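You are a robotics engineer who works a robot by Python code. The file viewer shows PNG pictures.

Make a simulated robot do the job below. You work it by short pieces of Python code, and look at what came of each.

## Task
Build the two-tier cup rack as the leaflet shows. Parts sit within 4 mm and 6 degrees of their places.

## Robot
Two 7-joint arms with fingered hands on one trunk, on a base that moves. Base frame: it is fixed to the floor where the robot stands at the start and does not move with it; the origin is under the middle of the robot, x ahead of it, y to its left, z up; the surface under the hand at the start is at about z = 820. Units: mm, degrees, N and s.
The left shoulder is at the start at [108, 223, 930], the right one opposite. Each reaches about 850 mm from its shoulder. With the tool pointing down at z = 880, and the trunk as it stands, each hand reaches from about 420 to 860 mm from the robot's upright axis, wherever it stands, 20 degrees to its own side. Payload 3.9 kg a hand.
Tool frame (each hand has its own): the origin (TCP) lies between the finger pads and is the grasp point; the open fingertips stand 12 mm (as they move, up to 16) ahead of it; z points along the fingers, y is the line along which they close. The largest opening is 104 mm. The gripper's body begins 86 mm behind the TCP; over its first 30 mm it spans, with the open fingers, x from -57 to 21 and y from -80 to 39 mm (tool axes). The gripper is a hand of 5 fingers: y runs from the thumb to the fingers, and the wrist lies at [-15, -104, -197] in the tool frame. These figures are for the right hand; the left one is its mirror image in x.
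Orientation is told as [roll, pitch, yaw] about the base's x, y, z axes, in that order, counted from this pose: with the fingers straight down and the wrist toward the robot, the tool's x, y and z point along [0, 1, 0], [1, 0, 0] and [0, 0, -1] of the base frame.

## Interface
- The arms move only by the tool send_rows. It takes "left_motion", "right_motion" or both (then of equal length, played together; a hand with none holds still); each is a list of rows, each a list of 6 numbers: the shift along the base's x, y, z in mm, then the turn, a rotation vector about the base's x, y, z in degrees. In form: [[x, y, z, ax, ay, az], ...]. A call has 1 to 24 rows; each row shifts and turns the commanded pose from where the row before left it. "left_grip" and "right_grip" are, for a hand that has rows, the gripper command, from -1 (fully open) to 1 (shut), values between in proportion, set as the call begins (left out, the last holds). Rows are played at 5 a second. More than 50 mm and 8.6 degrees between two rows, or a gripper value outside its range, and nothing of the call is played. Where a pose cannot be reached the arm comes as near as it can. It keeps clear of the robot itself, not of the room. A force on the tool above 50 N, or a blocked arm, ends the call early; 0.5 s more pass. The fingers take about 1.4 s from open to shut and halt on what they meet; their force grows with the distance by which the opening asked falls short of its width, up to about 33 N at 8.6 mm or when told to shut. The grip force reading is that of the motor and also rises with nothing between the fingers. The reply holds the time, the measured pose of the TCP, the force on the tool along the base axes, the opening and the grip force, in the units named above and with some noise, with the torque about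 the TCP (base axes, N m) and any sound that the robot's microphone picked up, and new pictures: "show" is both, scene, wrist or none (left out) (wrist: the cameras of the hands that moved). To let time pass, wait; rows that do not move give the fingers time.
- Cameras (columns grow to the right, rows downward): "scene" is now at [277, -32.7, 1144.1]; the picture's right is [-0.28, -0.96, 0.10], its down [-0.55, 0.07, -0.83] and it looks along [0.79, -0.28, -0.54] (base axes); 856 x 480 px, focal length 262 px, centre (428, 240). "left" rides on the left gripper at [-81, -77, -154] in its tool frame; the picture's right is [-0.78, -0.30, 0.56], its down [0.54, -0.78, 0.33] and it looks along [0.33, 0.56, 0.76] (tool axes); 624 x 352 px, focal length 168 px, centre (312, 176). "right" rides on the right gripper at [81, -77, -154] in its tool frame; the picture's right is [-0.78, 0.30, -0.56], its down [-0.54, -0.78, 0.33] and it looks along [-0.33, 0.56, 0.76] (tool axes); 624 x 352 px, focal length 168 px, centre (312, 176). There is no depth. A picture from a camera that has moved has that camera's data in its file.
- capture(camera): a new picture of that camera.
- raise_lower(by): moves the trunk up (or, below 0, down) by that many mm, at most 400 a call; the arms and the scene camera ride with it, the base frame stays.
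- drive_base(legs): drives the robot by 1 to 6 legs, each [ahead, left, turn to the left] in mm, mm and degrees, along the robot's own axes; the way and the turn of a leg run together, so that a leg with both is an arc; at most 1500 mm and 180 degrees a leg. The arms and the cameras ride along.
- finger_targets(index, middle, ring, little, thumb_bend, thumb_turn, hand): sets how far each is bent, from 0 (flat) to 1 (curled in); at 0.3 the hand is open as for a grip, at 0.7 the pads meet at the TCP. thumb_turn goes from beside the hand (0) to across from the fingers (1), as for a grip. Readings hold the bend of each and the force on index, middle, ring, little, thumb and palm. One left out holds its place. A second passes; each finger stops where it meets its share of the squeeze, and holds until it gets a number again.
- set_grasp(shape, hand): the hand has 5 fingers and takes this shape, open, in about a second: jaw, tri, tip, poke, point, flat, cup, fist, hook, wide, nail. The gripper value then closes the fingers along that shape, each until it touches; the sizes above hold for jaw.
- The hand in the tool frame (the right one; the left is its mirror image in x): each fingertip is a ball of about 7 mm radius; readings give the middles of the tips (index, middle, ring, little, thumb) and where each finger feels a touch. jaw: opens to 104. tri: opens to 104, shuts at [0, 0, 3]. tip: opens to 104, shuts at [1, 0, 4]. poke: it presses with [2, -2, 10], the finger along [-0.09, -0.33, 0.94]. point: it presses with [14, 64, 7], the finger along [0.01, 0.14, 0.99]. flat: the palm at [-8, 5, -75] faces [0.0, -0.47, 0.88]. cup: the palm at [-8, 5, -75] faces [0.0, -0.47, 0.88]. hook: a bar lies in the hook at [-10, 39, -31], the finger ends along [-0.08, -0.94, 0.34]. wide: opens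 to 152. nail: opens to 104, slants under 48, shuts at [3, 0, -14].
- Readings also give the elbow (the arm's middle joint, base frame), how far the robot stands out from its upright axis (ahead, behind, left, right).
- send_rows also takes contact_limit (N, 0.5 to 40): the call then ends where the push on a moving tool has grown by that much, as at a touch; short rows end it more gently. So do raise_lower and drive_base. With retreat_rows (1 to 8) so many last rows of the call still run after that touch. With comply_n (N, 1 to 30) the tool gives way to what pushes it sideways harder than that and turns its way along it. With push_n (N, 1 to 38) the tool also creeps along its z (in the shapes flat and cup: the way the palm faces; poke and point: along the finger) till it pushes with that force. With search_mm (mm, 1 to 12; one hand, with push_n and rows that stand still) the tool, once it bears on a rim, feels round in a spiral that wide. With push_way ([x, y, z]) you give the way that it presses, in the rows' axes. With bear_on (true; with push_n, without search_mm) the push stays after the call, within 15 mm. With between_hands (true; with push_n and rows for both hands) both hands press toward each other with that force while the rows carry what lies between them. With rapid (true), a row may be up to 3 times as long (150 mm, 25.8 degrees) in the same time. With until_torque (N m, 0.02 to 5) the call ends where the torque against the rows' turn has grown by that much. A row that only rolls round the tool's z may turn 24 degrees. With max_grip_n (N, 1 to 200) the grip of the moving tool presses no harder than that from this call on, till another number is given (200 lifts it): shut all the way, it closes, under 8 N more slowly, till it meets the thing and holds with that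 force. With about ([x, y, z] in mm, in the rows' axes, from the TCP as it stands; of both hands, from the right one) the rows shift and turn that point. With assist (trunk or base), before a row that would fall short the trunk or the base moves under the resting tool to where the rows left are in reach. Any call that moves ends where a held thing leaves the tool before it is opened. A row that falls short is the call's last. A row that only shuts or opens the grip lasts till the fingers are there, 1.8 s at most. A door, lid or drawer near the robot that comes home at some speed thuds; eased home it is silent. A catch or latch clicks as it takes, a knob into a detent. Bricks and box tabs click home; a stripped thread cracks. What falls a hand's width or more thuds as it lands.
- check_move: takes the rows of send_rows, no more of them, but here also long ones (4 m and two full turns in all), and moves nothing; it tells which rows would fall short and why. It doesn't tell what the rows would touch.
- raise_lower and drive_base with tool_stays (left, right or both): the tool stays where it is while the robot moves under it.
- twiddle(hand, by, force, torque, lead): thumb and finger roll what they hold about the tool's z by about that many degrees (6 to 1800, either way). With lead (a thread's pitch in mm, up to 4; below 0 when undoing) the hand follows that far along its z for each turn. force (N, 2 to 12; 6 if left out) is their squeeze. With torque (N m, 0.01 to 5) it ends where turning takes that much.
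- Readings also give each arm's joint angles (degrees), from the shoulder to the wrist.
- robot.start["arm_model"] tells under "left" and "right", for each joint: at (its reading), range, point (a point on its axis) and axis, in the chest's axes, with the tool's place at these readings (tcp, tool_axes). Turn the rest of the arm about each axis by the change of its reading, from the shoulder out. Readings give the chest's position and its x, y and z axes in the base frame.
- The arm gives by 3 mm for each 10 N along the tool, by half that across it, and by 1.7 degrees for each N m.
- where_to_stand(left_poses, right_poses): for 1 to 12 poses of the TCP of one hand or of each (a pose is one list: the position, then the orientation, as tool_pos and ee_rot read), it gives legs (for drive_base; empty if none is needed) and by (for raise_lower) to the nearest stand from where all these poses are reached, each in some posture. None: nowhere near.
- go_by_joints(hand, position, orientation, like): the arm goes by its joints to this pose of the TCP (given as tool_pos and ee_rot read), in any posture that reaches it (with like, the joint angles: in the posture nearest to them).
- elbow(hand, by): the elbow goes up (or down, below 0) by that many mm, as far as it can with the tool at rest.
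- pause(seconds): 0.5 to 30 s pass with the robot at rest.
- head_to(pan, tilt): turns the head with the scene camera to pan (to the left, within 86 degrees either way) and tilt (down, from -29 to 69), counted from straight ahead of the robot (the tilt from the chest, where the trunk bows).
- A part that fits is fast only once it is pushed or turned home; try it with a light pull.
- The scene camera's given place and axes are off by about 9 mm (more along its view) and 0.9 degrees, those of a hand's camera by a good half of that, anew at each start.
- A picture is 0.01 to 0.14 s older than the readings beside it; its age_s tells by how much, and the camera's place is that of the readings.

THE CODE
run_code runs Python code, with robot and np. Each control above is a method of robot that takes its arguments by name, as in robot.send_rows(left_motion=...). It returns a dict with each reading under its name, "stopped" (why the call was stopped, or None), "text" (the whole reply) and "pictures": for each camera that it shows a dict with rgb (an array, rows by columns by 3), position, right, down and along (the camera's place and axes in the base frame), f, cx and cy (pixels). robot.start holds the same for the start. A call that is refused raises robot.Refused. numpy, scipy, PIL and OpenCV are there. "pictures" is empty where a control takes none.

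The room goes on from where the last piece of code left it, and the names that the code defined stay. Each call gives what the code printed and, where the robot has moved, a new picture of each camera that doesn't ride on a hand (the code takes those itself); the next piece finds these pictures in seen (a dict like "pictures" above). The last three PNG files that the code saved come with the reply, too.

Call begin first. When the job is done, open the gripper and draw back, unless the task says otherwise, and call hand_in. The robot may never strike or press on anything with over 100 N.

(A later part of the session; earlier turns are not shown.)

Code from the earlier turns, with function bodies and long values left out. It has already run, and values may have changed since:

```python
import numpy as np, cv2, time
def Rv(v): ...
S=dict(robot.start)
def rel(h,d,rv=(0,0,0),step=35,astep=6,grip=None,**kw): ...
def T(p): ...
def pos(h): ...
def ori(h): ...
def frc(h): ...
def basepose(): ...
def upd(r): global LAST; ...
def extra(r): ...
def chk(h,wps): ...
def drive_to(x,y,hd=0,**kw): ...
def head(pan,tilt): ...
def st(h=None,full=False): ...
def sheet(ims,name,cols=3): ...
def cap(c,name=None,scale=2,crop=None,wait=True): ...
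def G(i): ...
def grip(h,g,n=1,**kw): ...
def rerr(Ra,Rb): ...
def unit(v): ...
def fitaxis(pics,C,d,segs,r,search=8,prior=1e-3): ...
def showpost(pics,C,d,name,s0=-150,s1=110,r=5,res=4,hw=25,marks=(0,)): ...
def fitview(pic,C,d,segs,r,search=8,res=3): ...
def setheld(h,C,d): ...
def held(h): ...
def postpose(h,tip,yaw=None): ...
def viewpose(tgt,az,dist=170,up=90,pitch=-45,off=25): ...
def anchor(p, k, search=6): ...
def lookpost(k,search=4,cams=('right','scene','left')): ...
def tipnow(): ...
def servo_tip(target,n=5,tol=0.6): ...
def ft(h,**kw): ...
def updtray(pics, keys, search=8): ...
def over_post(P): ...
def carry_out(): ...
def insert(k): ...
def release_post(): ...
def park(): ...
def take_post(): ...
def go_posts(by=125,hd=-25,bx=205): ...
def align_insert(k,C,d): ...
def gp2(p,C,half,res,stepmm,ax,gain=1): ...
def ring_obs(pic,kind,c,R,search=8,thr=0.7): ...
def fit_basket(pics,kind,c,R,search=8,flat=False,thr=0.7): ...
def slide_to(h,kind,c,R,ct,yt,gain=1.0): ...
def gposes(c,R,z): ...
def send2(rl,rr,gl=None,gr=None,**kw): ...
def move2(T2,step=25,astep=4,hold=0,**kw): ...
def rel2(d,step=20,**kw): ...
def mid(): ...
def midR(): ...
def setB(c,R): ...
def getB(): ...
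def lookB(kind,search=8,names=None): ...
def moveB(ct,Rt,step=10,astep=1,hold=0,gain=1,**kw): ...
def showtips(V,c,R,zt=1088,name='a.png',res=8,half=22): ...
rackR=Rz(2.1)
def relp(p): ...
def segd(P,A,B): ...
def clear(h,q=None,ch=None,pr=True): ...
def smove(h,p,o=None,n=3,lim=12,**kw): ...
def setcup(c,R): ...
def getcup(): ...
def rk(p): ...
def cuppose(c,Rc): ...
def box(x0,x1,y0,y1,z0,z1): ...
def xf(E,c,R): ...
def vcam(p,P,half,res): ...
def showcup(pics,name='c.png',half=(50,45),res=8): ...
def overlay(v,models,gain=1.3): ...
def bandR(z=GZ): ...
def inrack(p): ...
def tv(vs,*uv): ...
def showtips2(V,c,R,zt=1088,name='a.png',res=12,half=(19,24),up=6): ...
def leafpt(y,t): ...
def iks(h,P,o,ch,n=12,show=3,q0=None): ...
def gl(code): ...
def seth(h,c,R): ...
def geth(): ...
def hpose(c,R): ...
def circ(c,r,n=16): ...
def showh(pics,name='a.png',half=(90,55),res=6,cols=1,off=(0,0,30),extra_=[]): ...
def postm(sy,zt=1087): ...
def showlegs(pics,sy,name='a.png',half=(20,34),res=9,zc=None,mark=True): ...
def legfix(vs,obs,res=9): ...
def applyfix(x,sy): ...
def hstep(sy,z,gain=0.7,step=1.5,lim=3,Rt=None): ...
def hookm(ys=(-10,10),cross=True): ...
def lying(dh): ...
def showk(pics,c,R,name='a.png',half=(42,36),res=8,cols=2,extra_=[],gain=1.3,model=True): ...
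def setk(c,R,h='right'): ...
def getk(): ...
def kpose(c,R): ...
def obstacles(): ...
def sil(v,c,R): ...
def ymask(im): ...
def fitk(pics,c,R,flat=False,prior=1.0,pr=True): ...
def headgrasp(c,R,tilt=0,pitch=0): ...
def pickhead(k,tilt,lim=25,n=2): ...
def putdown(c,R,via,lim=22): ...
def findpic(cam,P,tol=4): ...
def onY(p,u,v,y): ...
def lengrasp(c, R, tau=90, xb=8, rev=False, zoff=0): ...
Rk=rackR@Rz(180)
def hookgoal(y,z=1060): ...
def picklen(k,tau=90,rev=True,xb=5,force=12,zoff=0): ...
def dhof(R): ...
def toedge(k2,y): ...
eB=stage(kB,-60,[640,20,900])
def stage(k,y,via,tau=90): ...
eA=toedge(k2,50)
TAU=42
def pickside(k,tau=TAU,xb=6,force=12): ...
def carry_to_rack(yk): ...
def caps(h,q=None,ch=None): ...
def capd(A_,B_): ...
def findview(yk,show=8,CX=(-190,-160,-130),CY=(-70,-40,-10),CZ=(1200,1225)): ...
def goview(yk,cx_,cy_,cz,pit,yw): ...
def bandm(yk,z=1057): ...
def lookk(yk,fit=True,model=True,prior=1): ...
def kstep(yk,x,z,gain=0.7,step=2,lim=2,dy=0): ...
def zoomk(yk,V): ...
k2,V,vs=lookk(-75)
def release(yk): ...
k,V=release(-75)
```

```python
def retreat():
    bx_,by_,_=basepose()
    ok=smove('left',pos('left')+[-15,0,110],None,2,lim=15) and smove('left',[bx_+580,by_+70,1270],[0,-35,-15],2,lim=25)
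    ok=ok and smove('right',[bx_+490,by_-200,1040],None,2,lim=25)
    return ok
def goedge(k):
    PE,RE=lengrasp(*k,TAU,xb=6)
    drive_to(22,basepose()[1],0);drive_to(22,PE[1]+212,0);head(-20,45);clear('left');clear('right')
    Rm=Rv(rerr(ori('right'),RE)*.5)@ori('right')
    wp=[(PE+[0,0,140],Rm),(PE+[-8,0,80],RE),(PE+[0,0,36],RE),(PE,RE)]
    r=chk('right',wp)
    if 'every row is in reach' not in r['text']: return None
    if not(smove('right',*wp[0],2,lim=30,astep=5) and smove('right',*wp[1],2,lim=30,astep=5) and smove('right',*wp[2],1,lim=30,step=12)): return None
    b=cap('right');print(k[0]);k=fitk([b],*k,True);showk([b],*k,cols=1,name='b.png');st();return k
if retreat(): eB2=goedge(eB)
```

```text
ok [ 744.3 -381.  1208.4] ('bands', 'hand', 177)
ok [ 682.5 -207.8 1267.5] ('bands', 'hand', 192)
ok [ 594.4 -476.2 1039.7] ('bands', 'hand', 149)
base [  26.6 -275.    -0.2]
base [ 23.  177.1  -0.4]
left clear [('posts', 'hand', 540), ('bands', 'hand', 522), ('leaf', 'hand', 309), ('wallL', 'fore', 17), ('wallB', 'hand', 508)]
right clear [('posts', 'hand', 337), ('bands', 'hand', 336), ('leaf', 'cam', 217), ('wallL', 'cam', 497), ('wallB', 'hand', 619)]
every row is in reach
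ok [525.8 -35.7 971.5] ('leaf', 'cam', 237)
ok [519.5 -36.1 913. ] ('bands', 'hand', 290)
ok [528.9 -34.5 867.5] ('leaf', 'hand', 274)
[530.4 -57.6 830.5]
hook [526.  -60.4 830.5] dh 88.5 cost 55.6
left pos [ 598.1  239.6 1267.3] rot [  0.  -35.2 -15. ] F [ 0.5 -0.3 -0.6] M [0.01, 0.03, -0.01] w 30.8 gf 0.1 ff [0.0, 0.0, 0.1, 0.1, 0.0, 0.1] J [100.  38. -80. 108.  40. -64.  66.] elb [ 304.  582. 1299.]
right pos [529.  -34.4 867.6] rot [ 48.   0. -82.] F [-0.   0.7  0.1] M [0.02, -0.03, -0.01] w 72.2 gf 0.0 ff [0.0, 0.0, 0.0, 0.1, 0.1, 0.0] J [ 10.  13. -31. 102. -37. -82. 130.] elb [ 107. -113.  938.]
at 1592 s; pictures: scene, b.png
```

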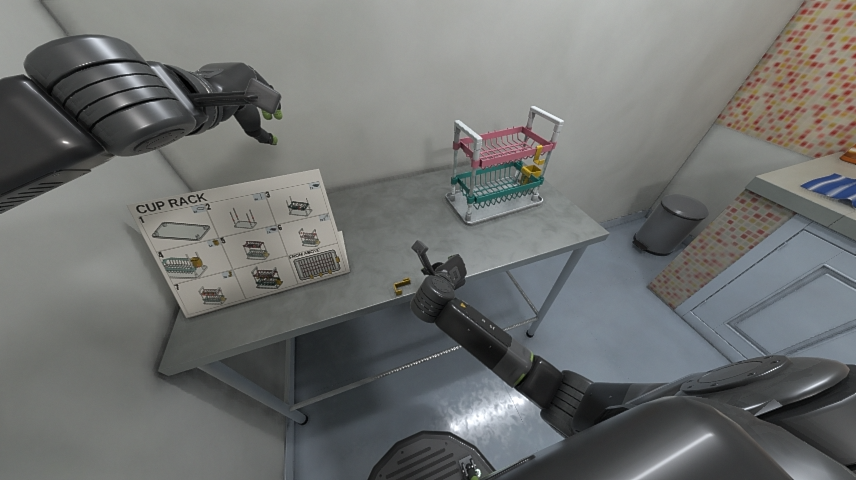

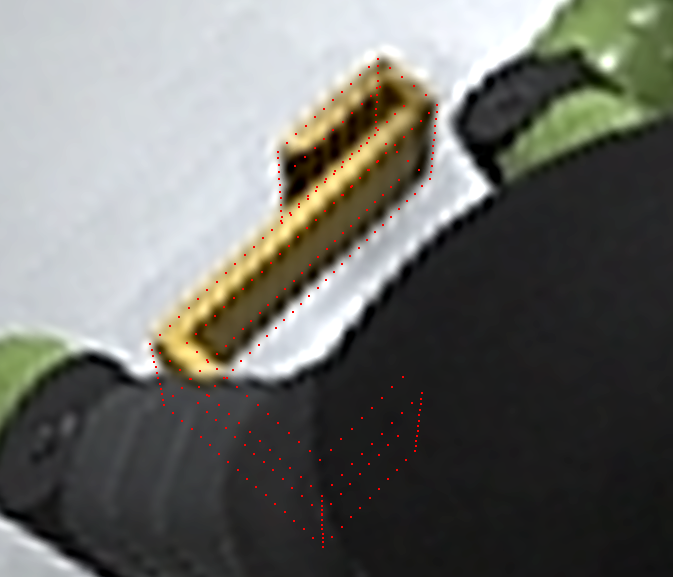

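```python
r=upd(robot.elbow(hand='left',by=-170));extra(r);st('left');clear('left')
smove('left',[610,130,1030],[0,-10,-55],4,lim=25);st('left');print('hands',capd(caps('left'),caps('right')))
b=cap('right');a=cap('left',wait=False)
k1=fitk([b],*eB2,True);k3=fitk([a],*eB2,True);eB2=fitk([b,a],*eB2,True);showk([b,a],*eB2)
```

```text
left pos [ 597.2  237.7 1267.9] rot [ -0.1 -35.  -15. ] F [0.5 0.2 0.3] M [0.0, 0.0, -0.01] w 30.8 gf 0.1 ff [0.0, 0.0, 0.0, 0.0, 0.0, 0.0] J [ 66.  17. -33. 108.  22. -85.  31.] elb [ 328.  481. 1136.]
left clear [('posts', 'hand', 539), ('bands', 'hand', 521), ('leaf', 'hand', 308), ('wallL', 'fore', 118), ('wallB', 'hand', 507)]
ok [ 610.2  130.3 1028.3] ('leaf', 'hand', 131)
left pos [ 610.2  130.3 1028.3] rot [  0.4  -9.8 -54.8] F [ 0.2 -0.6  0.2] M [0.01, -0.02, 0.0] w 30.8 gf 0.1 ff [0.0, 0.0, 0.0, 0.0, 0.0, 0.1] J [ 60.   8. -44.  73.  55. -67. -13.] elb [ 318.  429. 1100.]
hands 134.3964825187128
hook [528.  -60.1 830.5] dh 88.8 cost 55.6
hook [530.9 -58.1 830.5] dh 100.6 cost 51.3
hook [528.3 -60.  830.5] dh 89.5 cost 124.0
at 1598 s; pictures: scene, a.png
```

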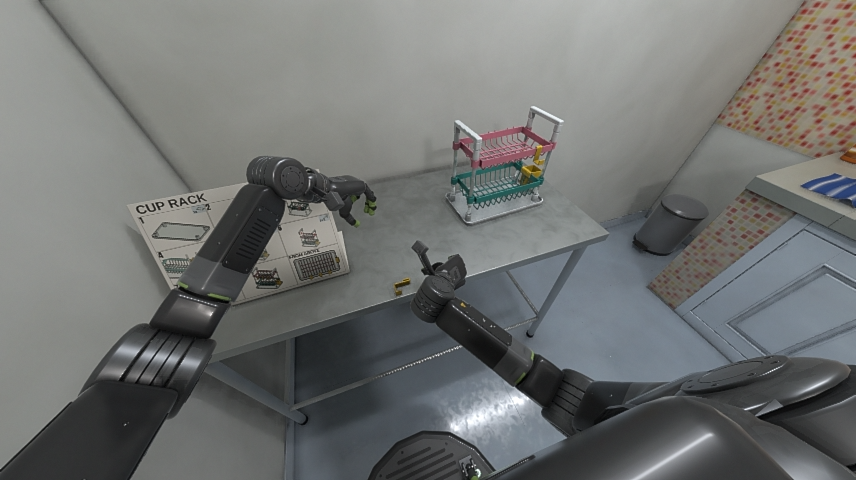

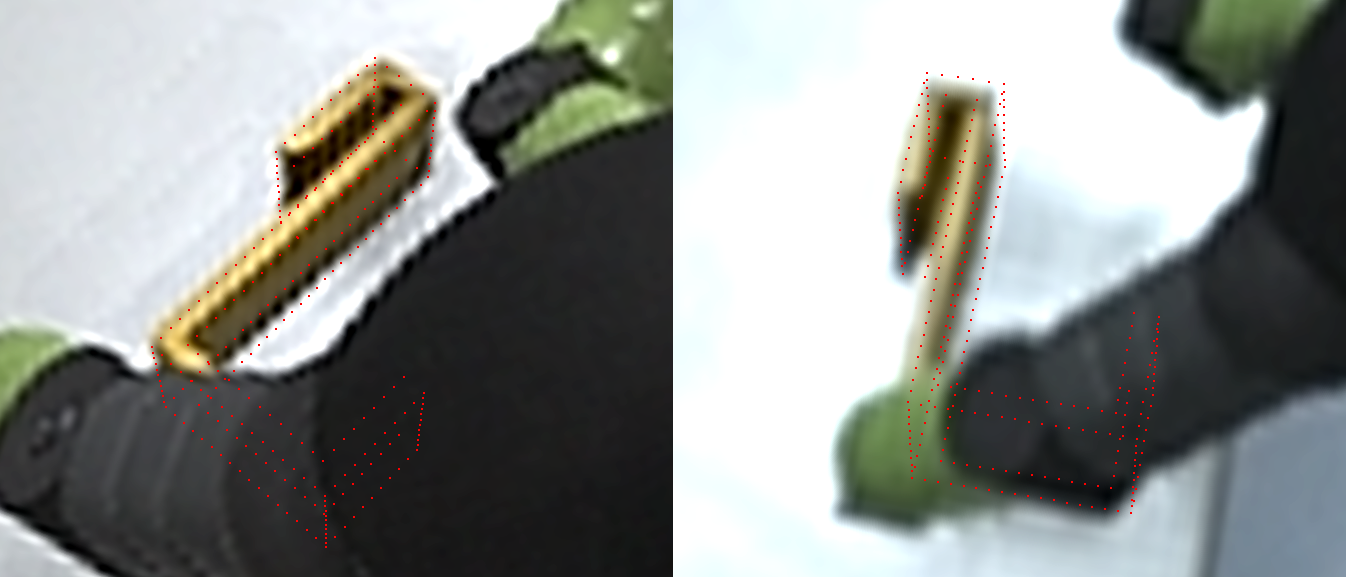

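```python
k2=pickside((np.array([528.6,-59.5,830.5]),lying(88.6)))
```

```text
>> stopped in row 8 (right hand): the force on the tool changed by as much as was asked; the commanded pose now lies on the row's line, as far along as the tool got
STOP stopped in row 8 (right hand): the force on the tool changed by as much as was asked; the commanded pose now lies on the row's line, as far along as the tool got
[ 1.1 -2.  -2. ] [0.5 0.1 2. ]
right pos [525.4 -39.1 830.3] rot [ 48.   0. -82.] F [0.5 0.1 2. ] M [-0.02, -0.03, 0.0] w 49.5 gf 8.1 ff [1.6, 0.0, 0.0, 0.0, 1.2, 0.1] J [  9.  13. -32.  96. -39. -77. 135.] elb [  97. -113.  935.]
   tips [[0.7, 31.4, 4.3], [-8.2, -4.1, -51.6], [-25.0, -6.0, -59.6], [-36.9, -8.6, -66.4], [0.8, -32.5, 3.4]] bend [0.51, 0.95, 0.97, 0.99, 0.48, 1.0] [('right_touch', [[-2.5, 28.9, 9.6], None, None, None, [-1.3, -27.6, 5.6]])]
[-0.5  0.3 -0.1]
right pos [524.  -36.6 832.5] rot [ 48.    0.1 -82.1] F [ 0.3 -0.4 -0.6] M [0.01, 0.01, -0.02] w 43.9 gf 12.3 ff [10.3, 0.1, 0.0, 0.1, 10.4, 0.0] J [  9.  13. -32.  97. -39. -77. 134.] elb [  93. -115.  938.]
   tips [[-0.4, 29.4, 3.1], [-7.9, -2.3, -59.4], [-26.0, -5.4, -64.9], [-36.2, -5.5, -70.0], [-0.1, -28.4, 3.5]] bend [0.53, 1.0, 1.0, 1.0, 0.53, 1.0] [('right_touch', [[0.4, 25.4, 4.1], None, None, None, [0.0, -24.6, 1.9]])]
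hook [530.2 -62.4 853.7] R [[-0.99, 0.14, -0.04], [0.03, -0.1, -0.99], [-0.15, -0.98, 0.1]] cost 98.4
change [-3.  -3.6  2. ] [-5.9 -8.2 -0.6]
right pos [528.6 -35.9 853.7] rot [ 48.    0.1 -82.1] F [0.4 0.1 0.8] M [0.03, -0.02, -0.02] w 43.9 gf 11.7 ff [10.5, 0.1, 0.2, 0.1, 10.4, 0.0] J [ 10.  13. -31.  99. -38. -79. 132.] elb [  99. -113.  939.]
   tips [[-0.4, 29.4, 3.1], [-7.9, -2.3, -59.4], [-26.0, -5.4, -64.9], [-36.2, -5.5, -70.0], [-0.1, -28.4, 3.5]] bend [0.53, 1.0, 1.0, 1.0, 0.53, 1.0] [('right_touch', [[0.1, 25.0, 4.4], None, None, None, [0.5, -24.2, 2.4]])]
at 1606 s; pictures: scene, a.png
```

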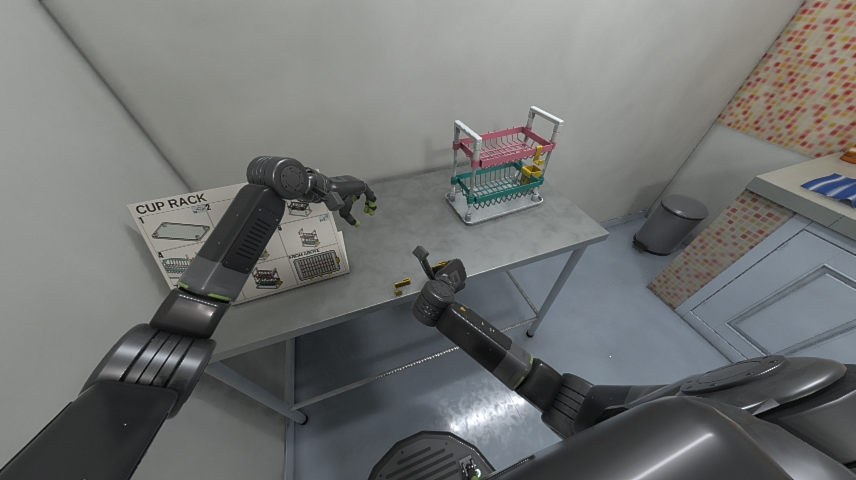

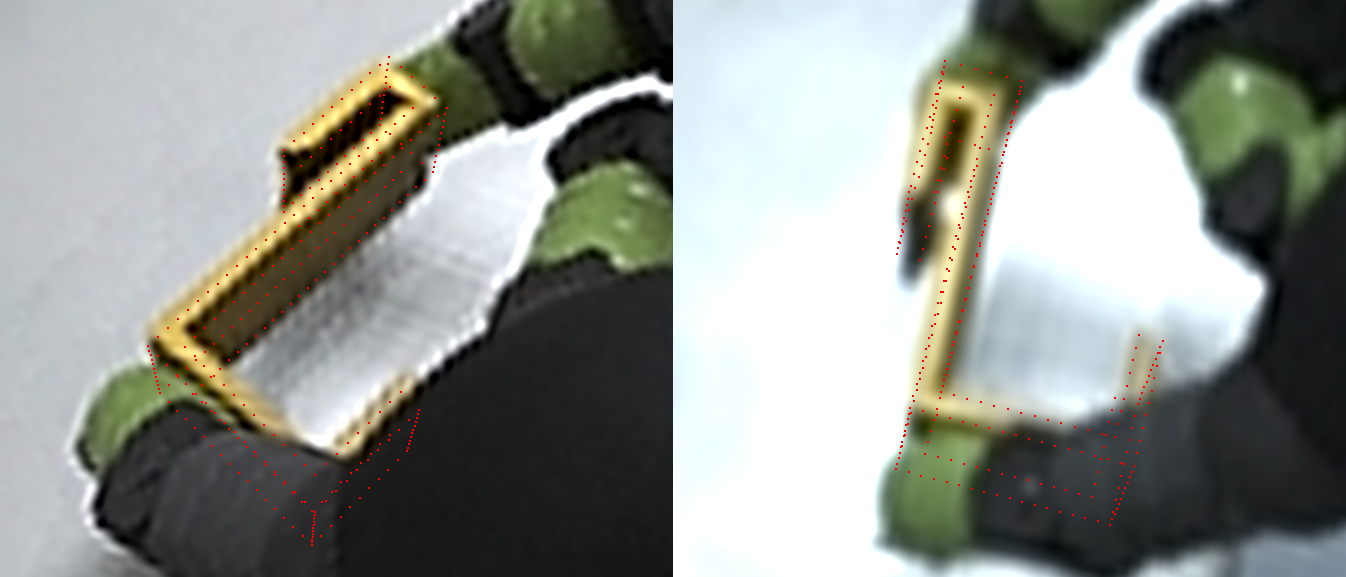

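```python
def carry_to_rack(yk):
    Pf,Rf=kpose(hookgoal(yk,1085),Rk)
    by_=basepose()[1];Pn=np.array([520,by_-210,1060.])
    Rm=Rv(rerr(ori('right'),Rf)*.5)@ori('right');Pm=(pos('right')+Pn)/2+[15,0,0]
    r=chk('right',[(pos('right')+[10,0,40],ori('right')),(Pm,Rm),(Pn,Rf)])
    if 'every row is in reach' not in r['text']: return False
    smove('left',[620,by_+10,1270],[0,-35,-15],3,lim=30)
    ok=smove('right',pos('right')+[10,0,40],None,1,lim=30) and smove('right',Pm,Rm,2,lim=30,astep=5) and smove('right',Pn,Rf,2,lim=30,astep=5)
    if not ok: return False
    drive_to(30,Pf[1]+170,0);drive_to(102,Pf[1]+170,0);head(-20,35);st(None,True)
    if S['right_grip_width']<35: return False
    Pf,Rf=kpose(hookgoal(yk,1088)+rackR@[-18,0,0],Rk)
    chk('right',[(Pf,Rf),kpose(hookgoal(yk,1088),Rk),kpose(hookgoal(yk,1058),Rk)])
    return smove('right',Pf,Rf,2,lim=10,step=15)
if carry_to_rack(0):
    goview(0,-138,-35,1213,-21,8)
    k2,V,vs=lookk(0)
```

```text
every row is in reach
ok [ 619.1  186.4 1268.4] ('wallL', 'fore', 147)
ok [535.9 -34.2 892.7] ('bands', 'hand', 275)
ok [540.8 -36.3 959.4] ('leaf', 'cam', 227)
ok [ 520.6  -34.  1060.8] ('leaf', 'cam', 230)
base [  28.4 -205.5    0.1]
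base [  99.1 -193.5   -0.3]
left pos [ 698.5 -175.1 1268.7] rot [  0.3 -34.7 -14.6] F [ 0.3 -1.4 -0.4] M [0.04, 0.01, -0.02] w 30.8 gf 0.1 ff [0.0, 0.0, 0.1, 0.2, 0.0, 0.0] J [ 71.  12. -40.  99.  19. -82.  36.] elb [ 419.   89. 1160.]
   tips [[-8.0, 22.4, 4.2], [8.9, 21.7, 4.1], [24.2, -6.4, -55.3], [37.6, -7.6, -61.9], [-0.5, -22.8, 3.3]] bend [0.59, 0.58, 0.95, 0.96, 0.58, 1.0] []
right pos [ 601.7 -395.6 1060.3] rot [-41.4 -81.    2. ] F [ 0.8  0.4 -0.1] M [0.01, 0.03, -0.05] w 43.6 gf 12.1 ff [11.1, 0.0, 0.0, 0.0, 11.2, 0.0] J [ 28.  25. -62. 101. -84. -94.  78.] elb [ 262. -537.  989.]
   tips [[-0.4, 29.4, 3.1], [-7.9, -2.3, -59.4], [-24.8, -4.0, -64.8], [-37.9, -5.0, -70.5], [0.2, -29.5, 1.8]] bend [0.52, 1.0, 1.0, 1.0, 0.53, 1.0] [('right_touch', [[-0.3, 24.5, 4.3], None, None, None, [0.5, -23.5, 1.9]])]
every row is in reach
ok [ 677.6 -364.9 1065. ] ('bands', 'hand', 66)
ok [ 756.6 -308.  1145.3] ('bands', 'hand', 88)
ok [ 756.2 -305.7 1096.4] ('bands', 'hand', 49)
hands 28.119952869556755
change [-2.  -0.9  4.3] [ 3.3 -0.2  6. ]
hook in rack [ -98.4   -1.1 1091.7] err [-3.6 -0.  -5.9]
at 1631 s; pictures: scene, a.png
```

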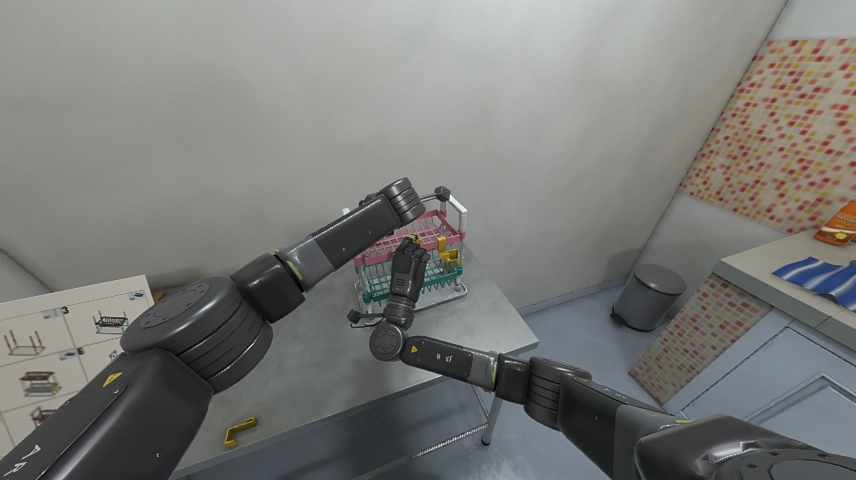

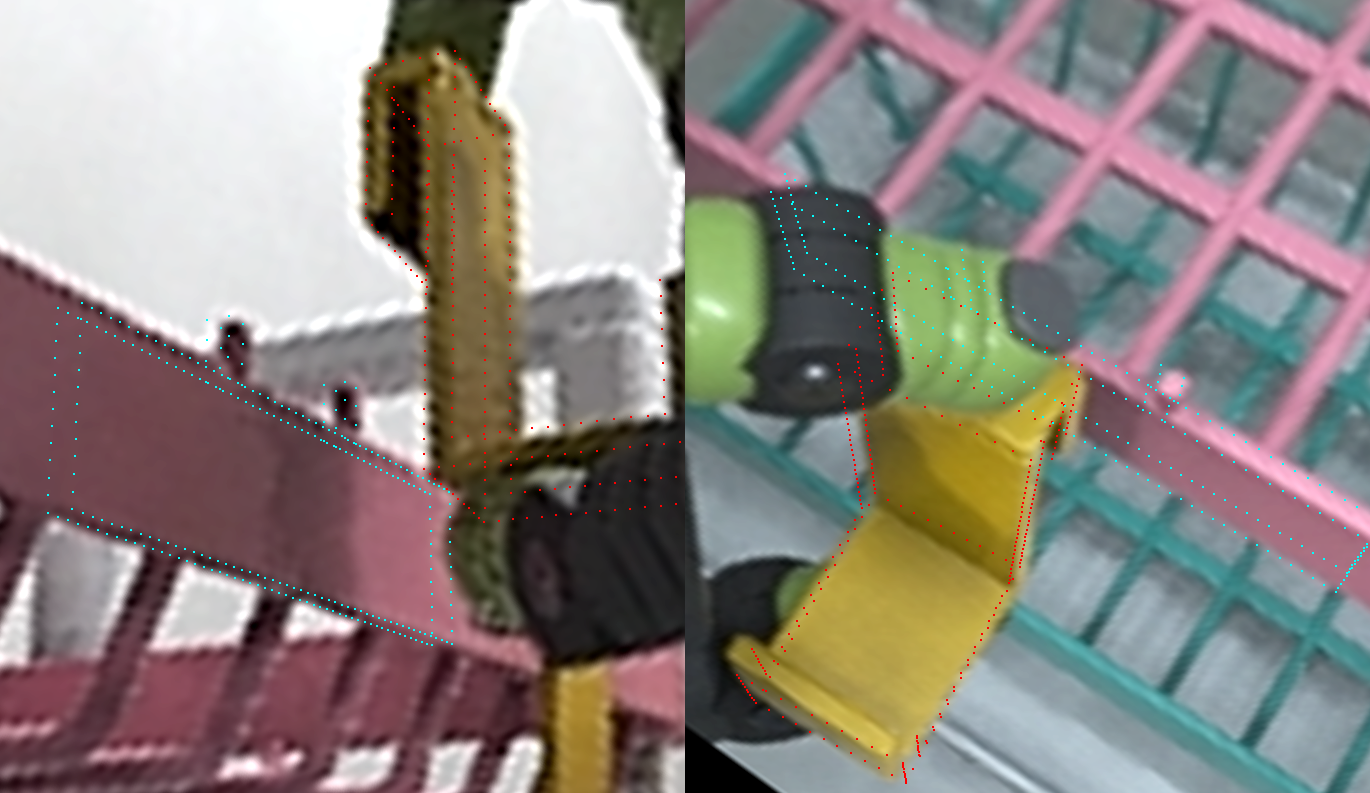

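```python
KBIAS=Rv([-1.2,0.3,-3.5])
def usek(k): setk(k[0],KBIAS@k[1])
usek(k2)
kstep(0,-84,1085,lim=1.5)
k2,V,vs=lookk(0);usek(k2)
kstep(0,-80.5,1081.5,lim=1.5,step=1,dy=0.2)
k2,V,vs=lookk(0);zoomk(0,V)
```

```text
[ -85.4    1.  1086.9] [0.1 0.3 0.1] [-1.   0.5  0.2]
change [ 0.2 -0.5 -0.4] [-0.6 -0.3  2.8]
hook in rack [ -84.9    0.6 1086.6] err [ 0.7  0.4 -2.8]
  >> stopped in row 6 (right hand): the force on the tool changed by as much as was asked; the commanded pose now lies on the row's line, as far along as the tool got
STOP stopped in row 6 (right hand): the force on the tool changed by as much as was asked; the commanded pose now lies on the row's line, as far along as the tool got
[ -81.8    1.4 1082.8] [ 0.1 -0.   0. ] [-0.   0.1  0.7]
change [-0.3 -1.6  2.2] [ 2.  -1.   4.5]
hook in rack [ -82.2   -0.1 1085.1] err [-1.9  1.  -4.3]
at 1636 s; pictures: scene, a.png, b.png
```

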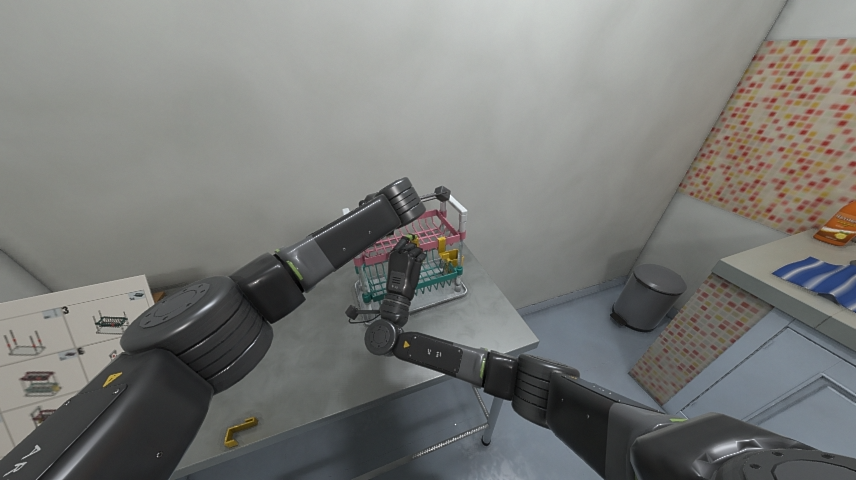

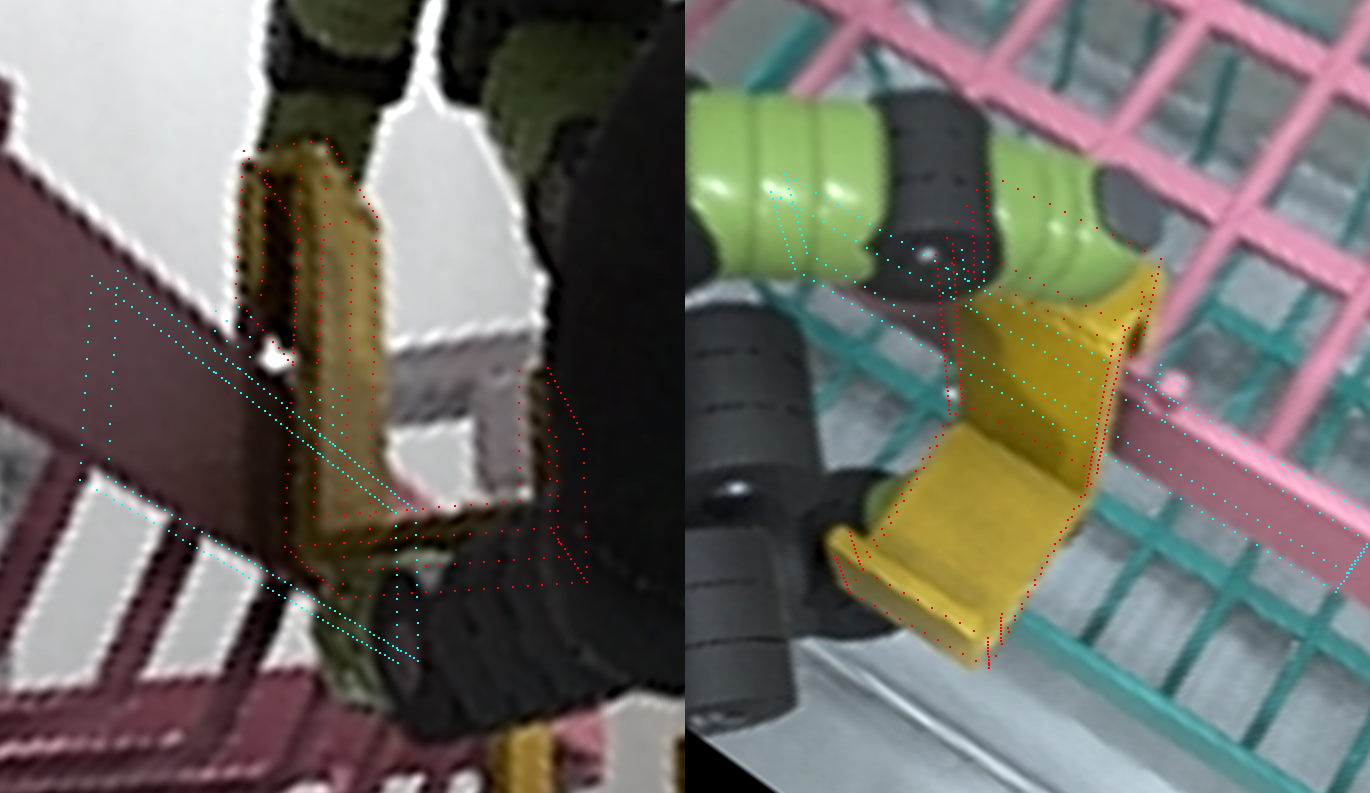

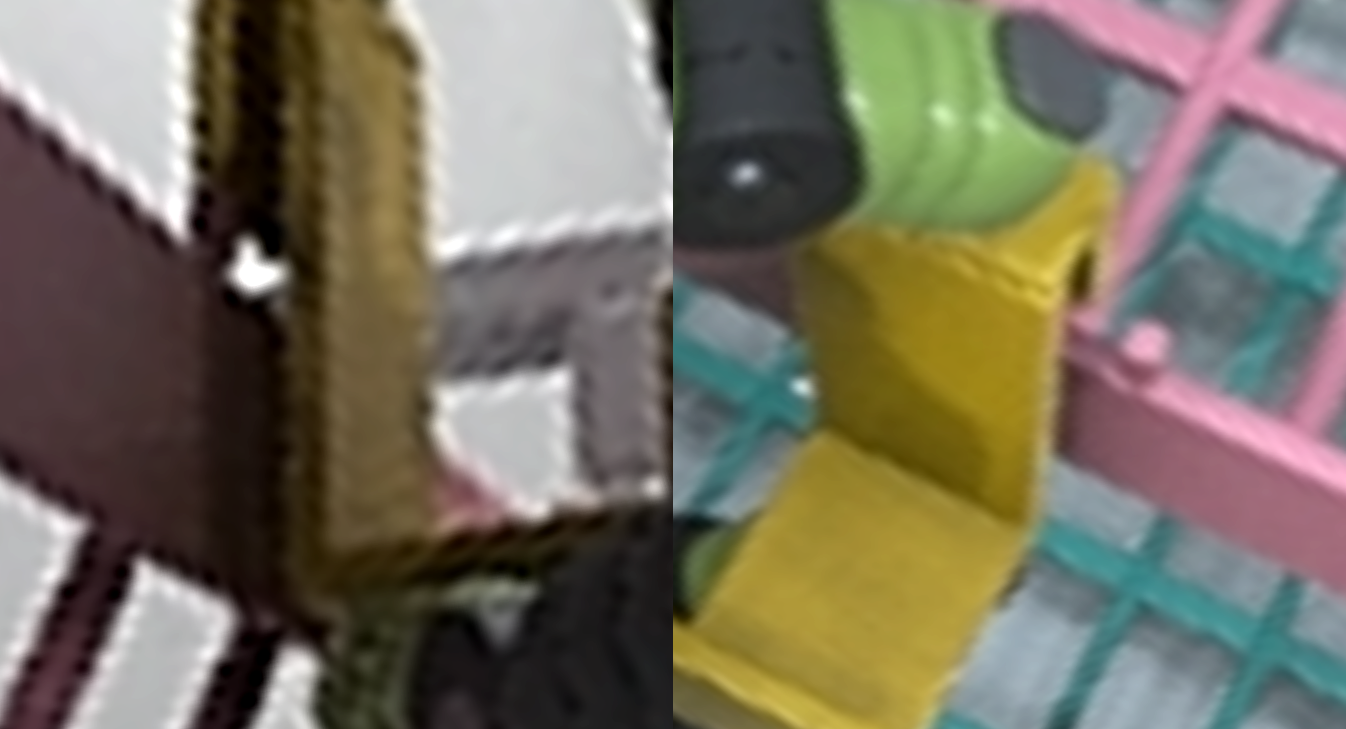

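```python
usek(k2)
r=rel('right',rackR@[3.6,-0.1,-4.5],step=1,contact_limit=2);print(frc('right'))
k2,V,vs=lookk(0);zoomk(0,V)
```

```text
[-0.9 -1.   0.7]
change [ 1.5  3.9 -1.1] [-1.2  3.   3.5]
hook in rack [ -76.4    0.6 1079.5] err [ 0.5 -2.3 -4.3]
at 1638 s; pictures: scene, a.png, b.png
```

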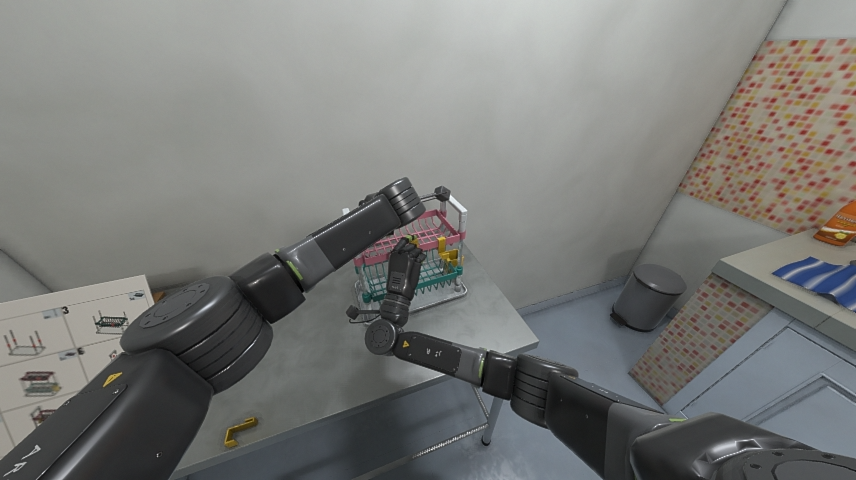

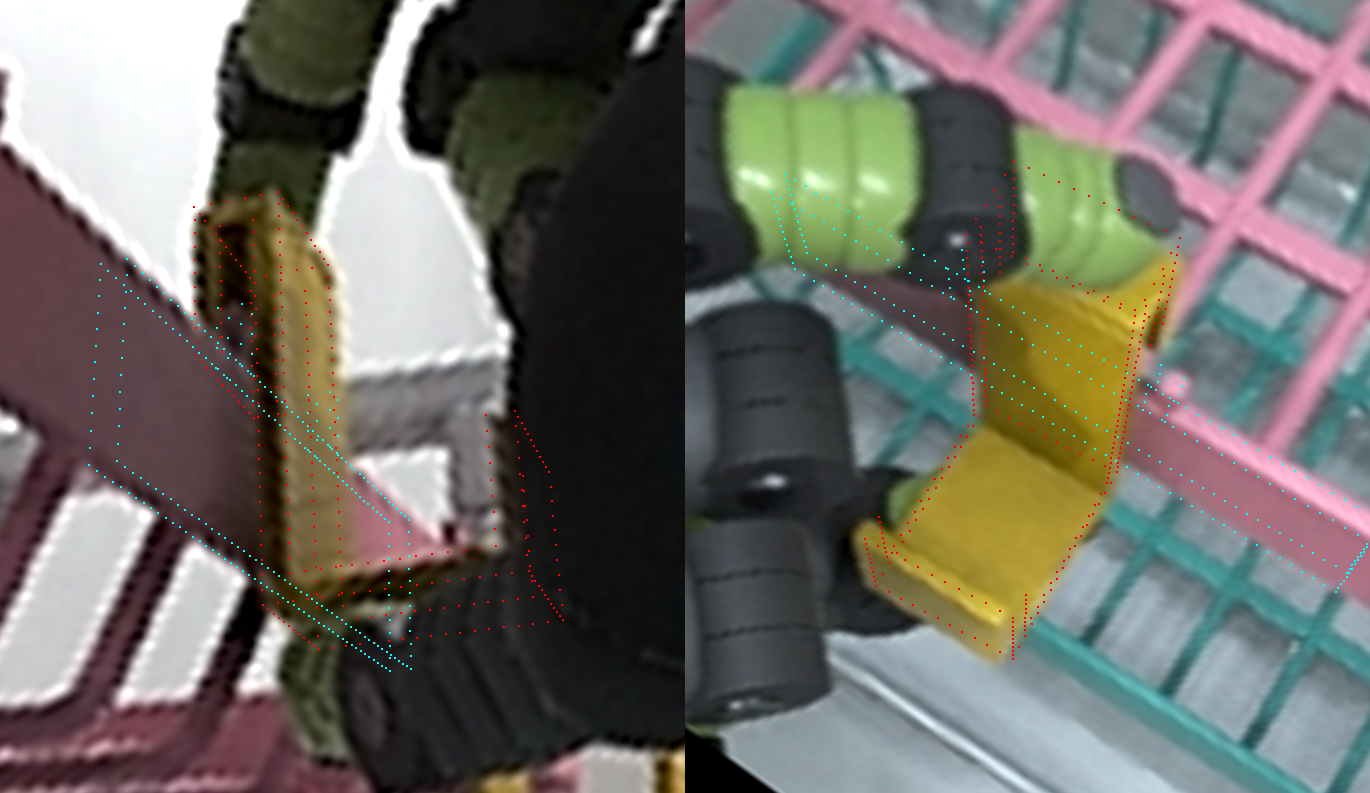

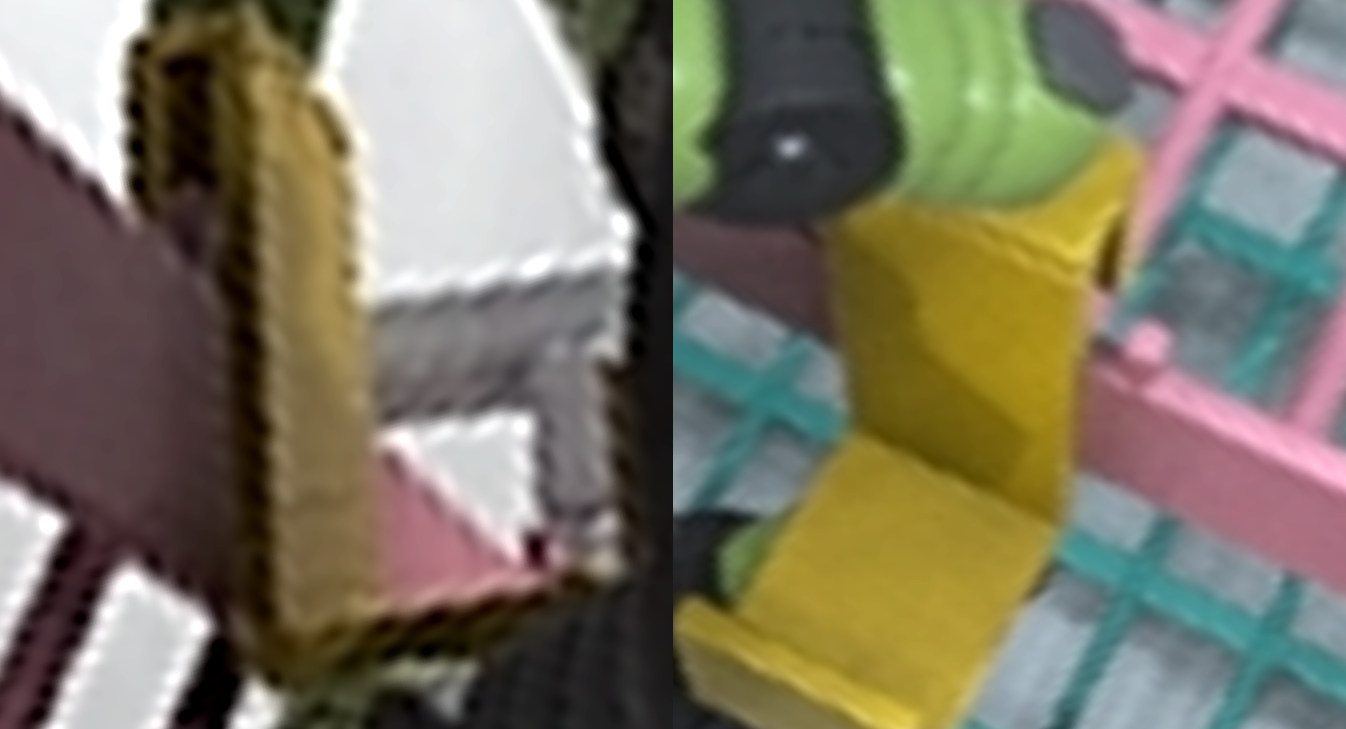

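```python
usek(k2)
r=rel('right',rackR@[-0.3,0.2,-7],step=1,contact_limit=2.2);print(frc('right'))
k2,V,vs=lookk(0);usek(k2)
if not r['stopped'] and inrack(k2[0])[2]<1074:
    r=rel('right',rackR@[-0.7,0,-15],step=1,contact_limit=2.5);print(frc('right'))
    k2,V,vs=lookk(0)
zoomk(0,V)
```

```text
[-2.2 -0.  -0.1]
change [ 0.2 -3.  -1. ] [ 4.  -3.3  3.5]
hook in rack [ -77.9   -0.7 1072.6] err [-2.2  0.6 -4.1]
  >> stopped in row 14 (right hand): the force on the tool changed by as much as was asked; the commanded pose now lies on the row's line, as far along as the tool got
STOP stopped in row 14 (right hand): the force on the tool changed by as much as was asked; the commanded pose now lies on the row's line, as far along as the tool got
[-1.5  0.1  1.8]
change [-3.  -0.1 -1.4] [ 1.3 -1.8  0.2]
hook in rack [ -79.5   -1.3 1060.4] err [-2.4  2.3 -1. ]
at 1644 s; pictures: scene, a.png, b.png
```

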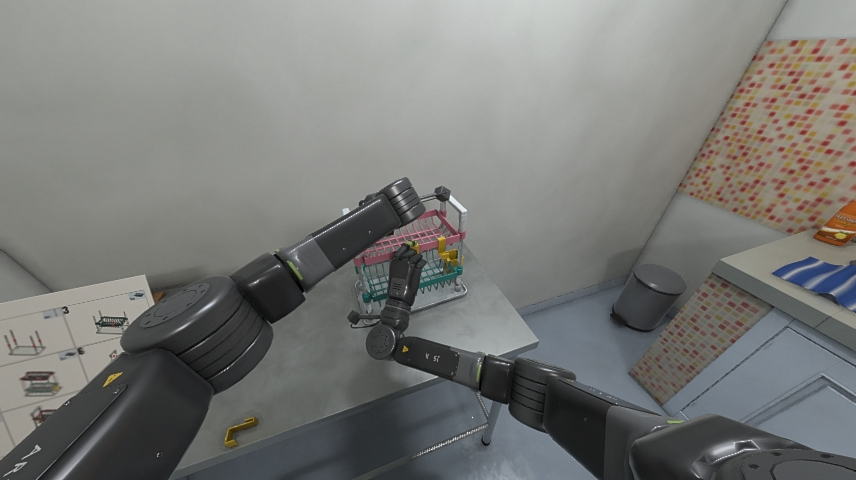

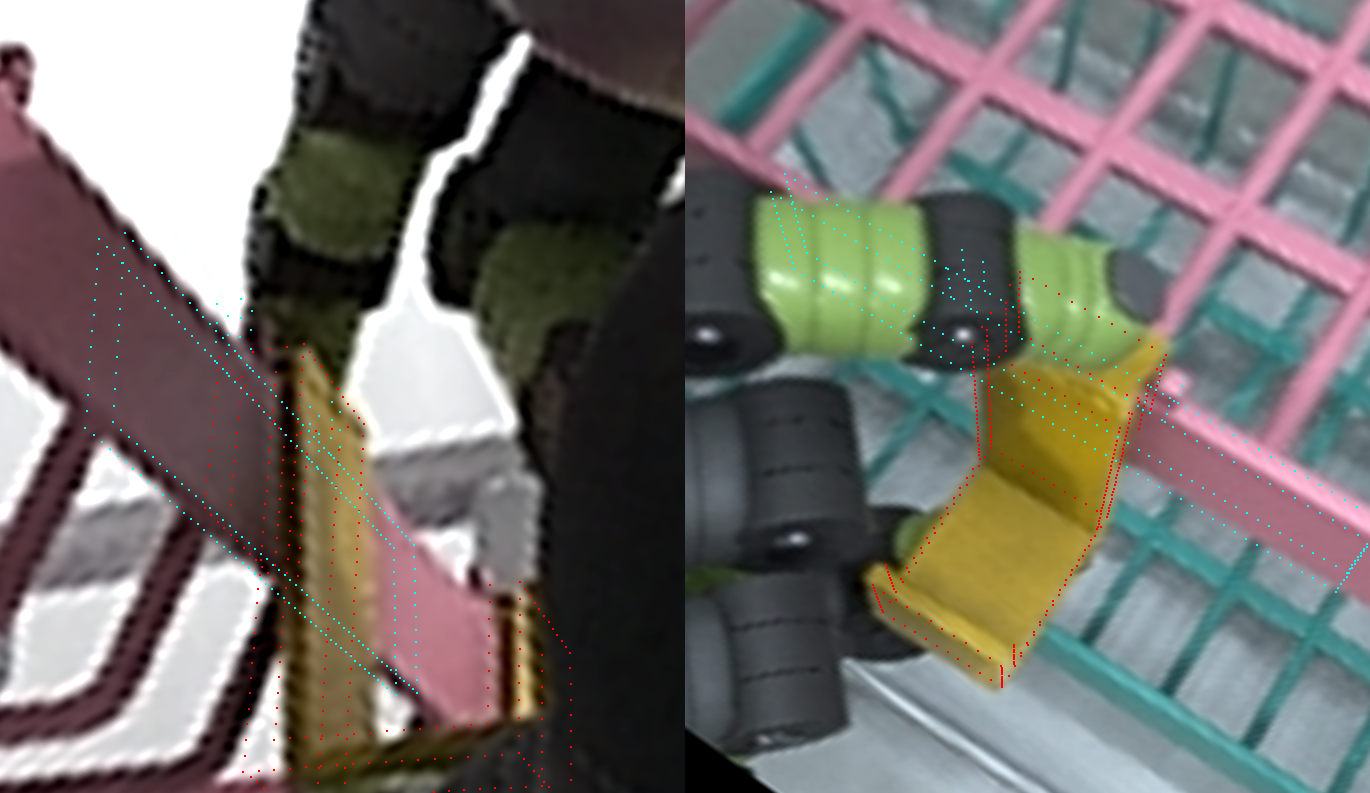

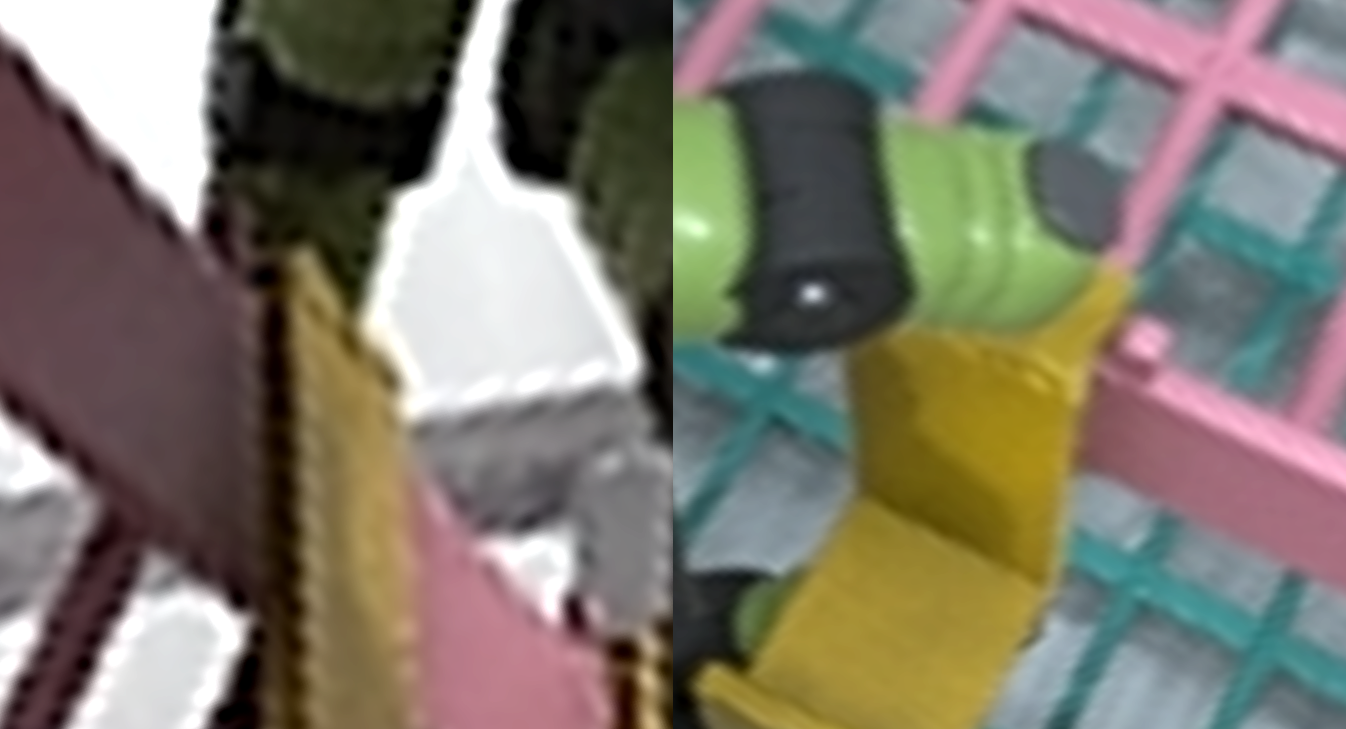

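```python
k,V=release(0)
ok=retreat()
r=upd(robot.elbow(hand='left',by=-200));extra(r);st('left');print('elbow rel y',T(S['left_elbow'])[1]-basepose()[1])
```

```text
right pos [ 644.7 -336.9 1033.6] rot [-44.2 -80.7   2.2] F [ 1.3 -0.5 -0.1] M [0.0, 0.0, -0.04] w 69.5 gf 0.0 ff [0.0, 0.0, 0.0, 0.0, 0.0, 0.0] J [ 32.  11. -62.  81. -87. -94.  82.] elb [ 292. -462.  981.]
hook in rack [ -77.8   -0.3 1061.6] err [ 0.2  0.7 -1.6]
ok [ 742.8 -305.8 1203.4] ('bands', 'hand', 139)
ok [ 680.8 -124.9 1270.5] ('bands', 'hand', 226)
ok [ 587.3 -393.3 1038. ] ('bands', 'hand', 155)
left pos [ 680.5 -124.9 1271.9] rot [  0.1 -34.7 -15.1] F [ 0.3 -1.4 -0.7] M [0.02, -0.02, -0.01] w 30.8 gf 0.1 ff [0.0, 0.1, 0.0, 0.0, 0.0, 0.0] J [ 61.   3. -20. 106.  13. -90.  16.] elb [ 407.   43. 1102.]
elbow rel y 236.28718845309191
at 1660 s; pictures: scene, a.png
```

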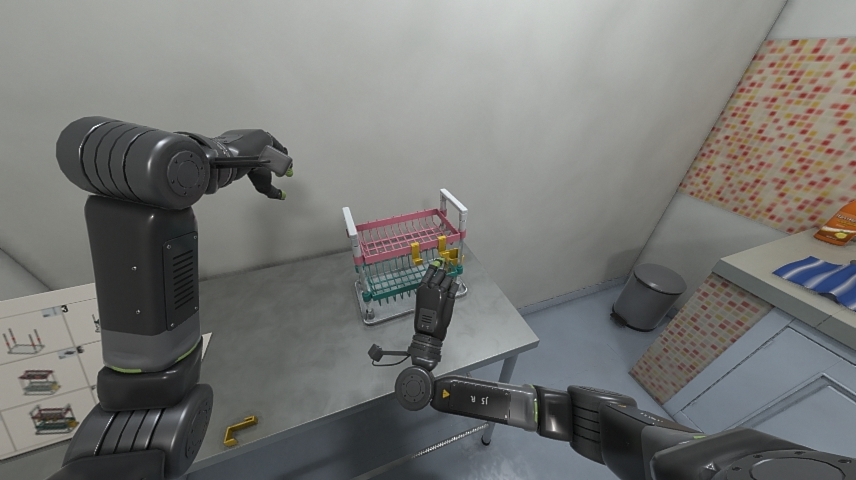

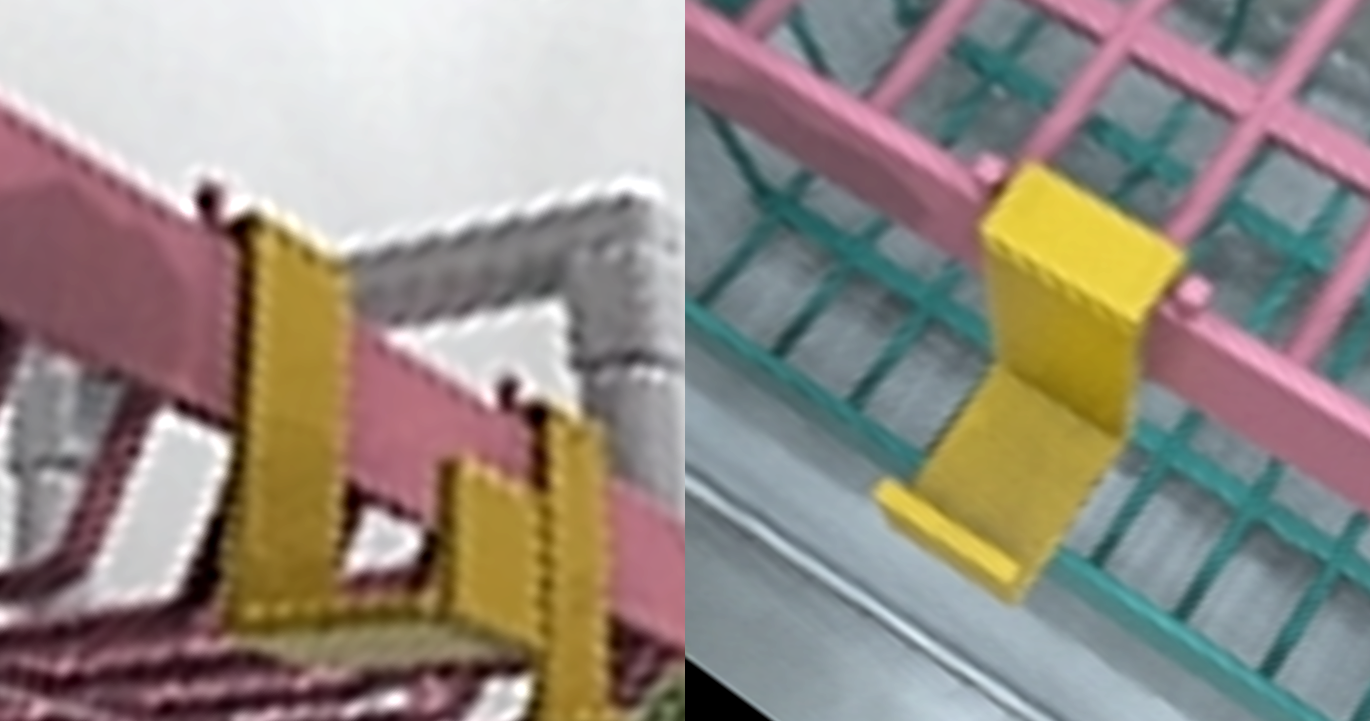

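```python
import inspect
print(eA)
print(basepose(), pos('left'), pos('right'))
```

```text
(array([528.6,  52.1, 830.5]), array([[-1.,  0., -0.],
       [ 0.,  0., -1.],
       [-0., -1., -0.]]))
[  98.9 -193.6   -0.3] [ 680.5 -124.9 1271.9] [ 588.7 -394.1 1038.6]
at 1660 s; pictures: none, as the robot has not moved
```

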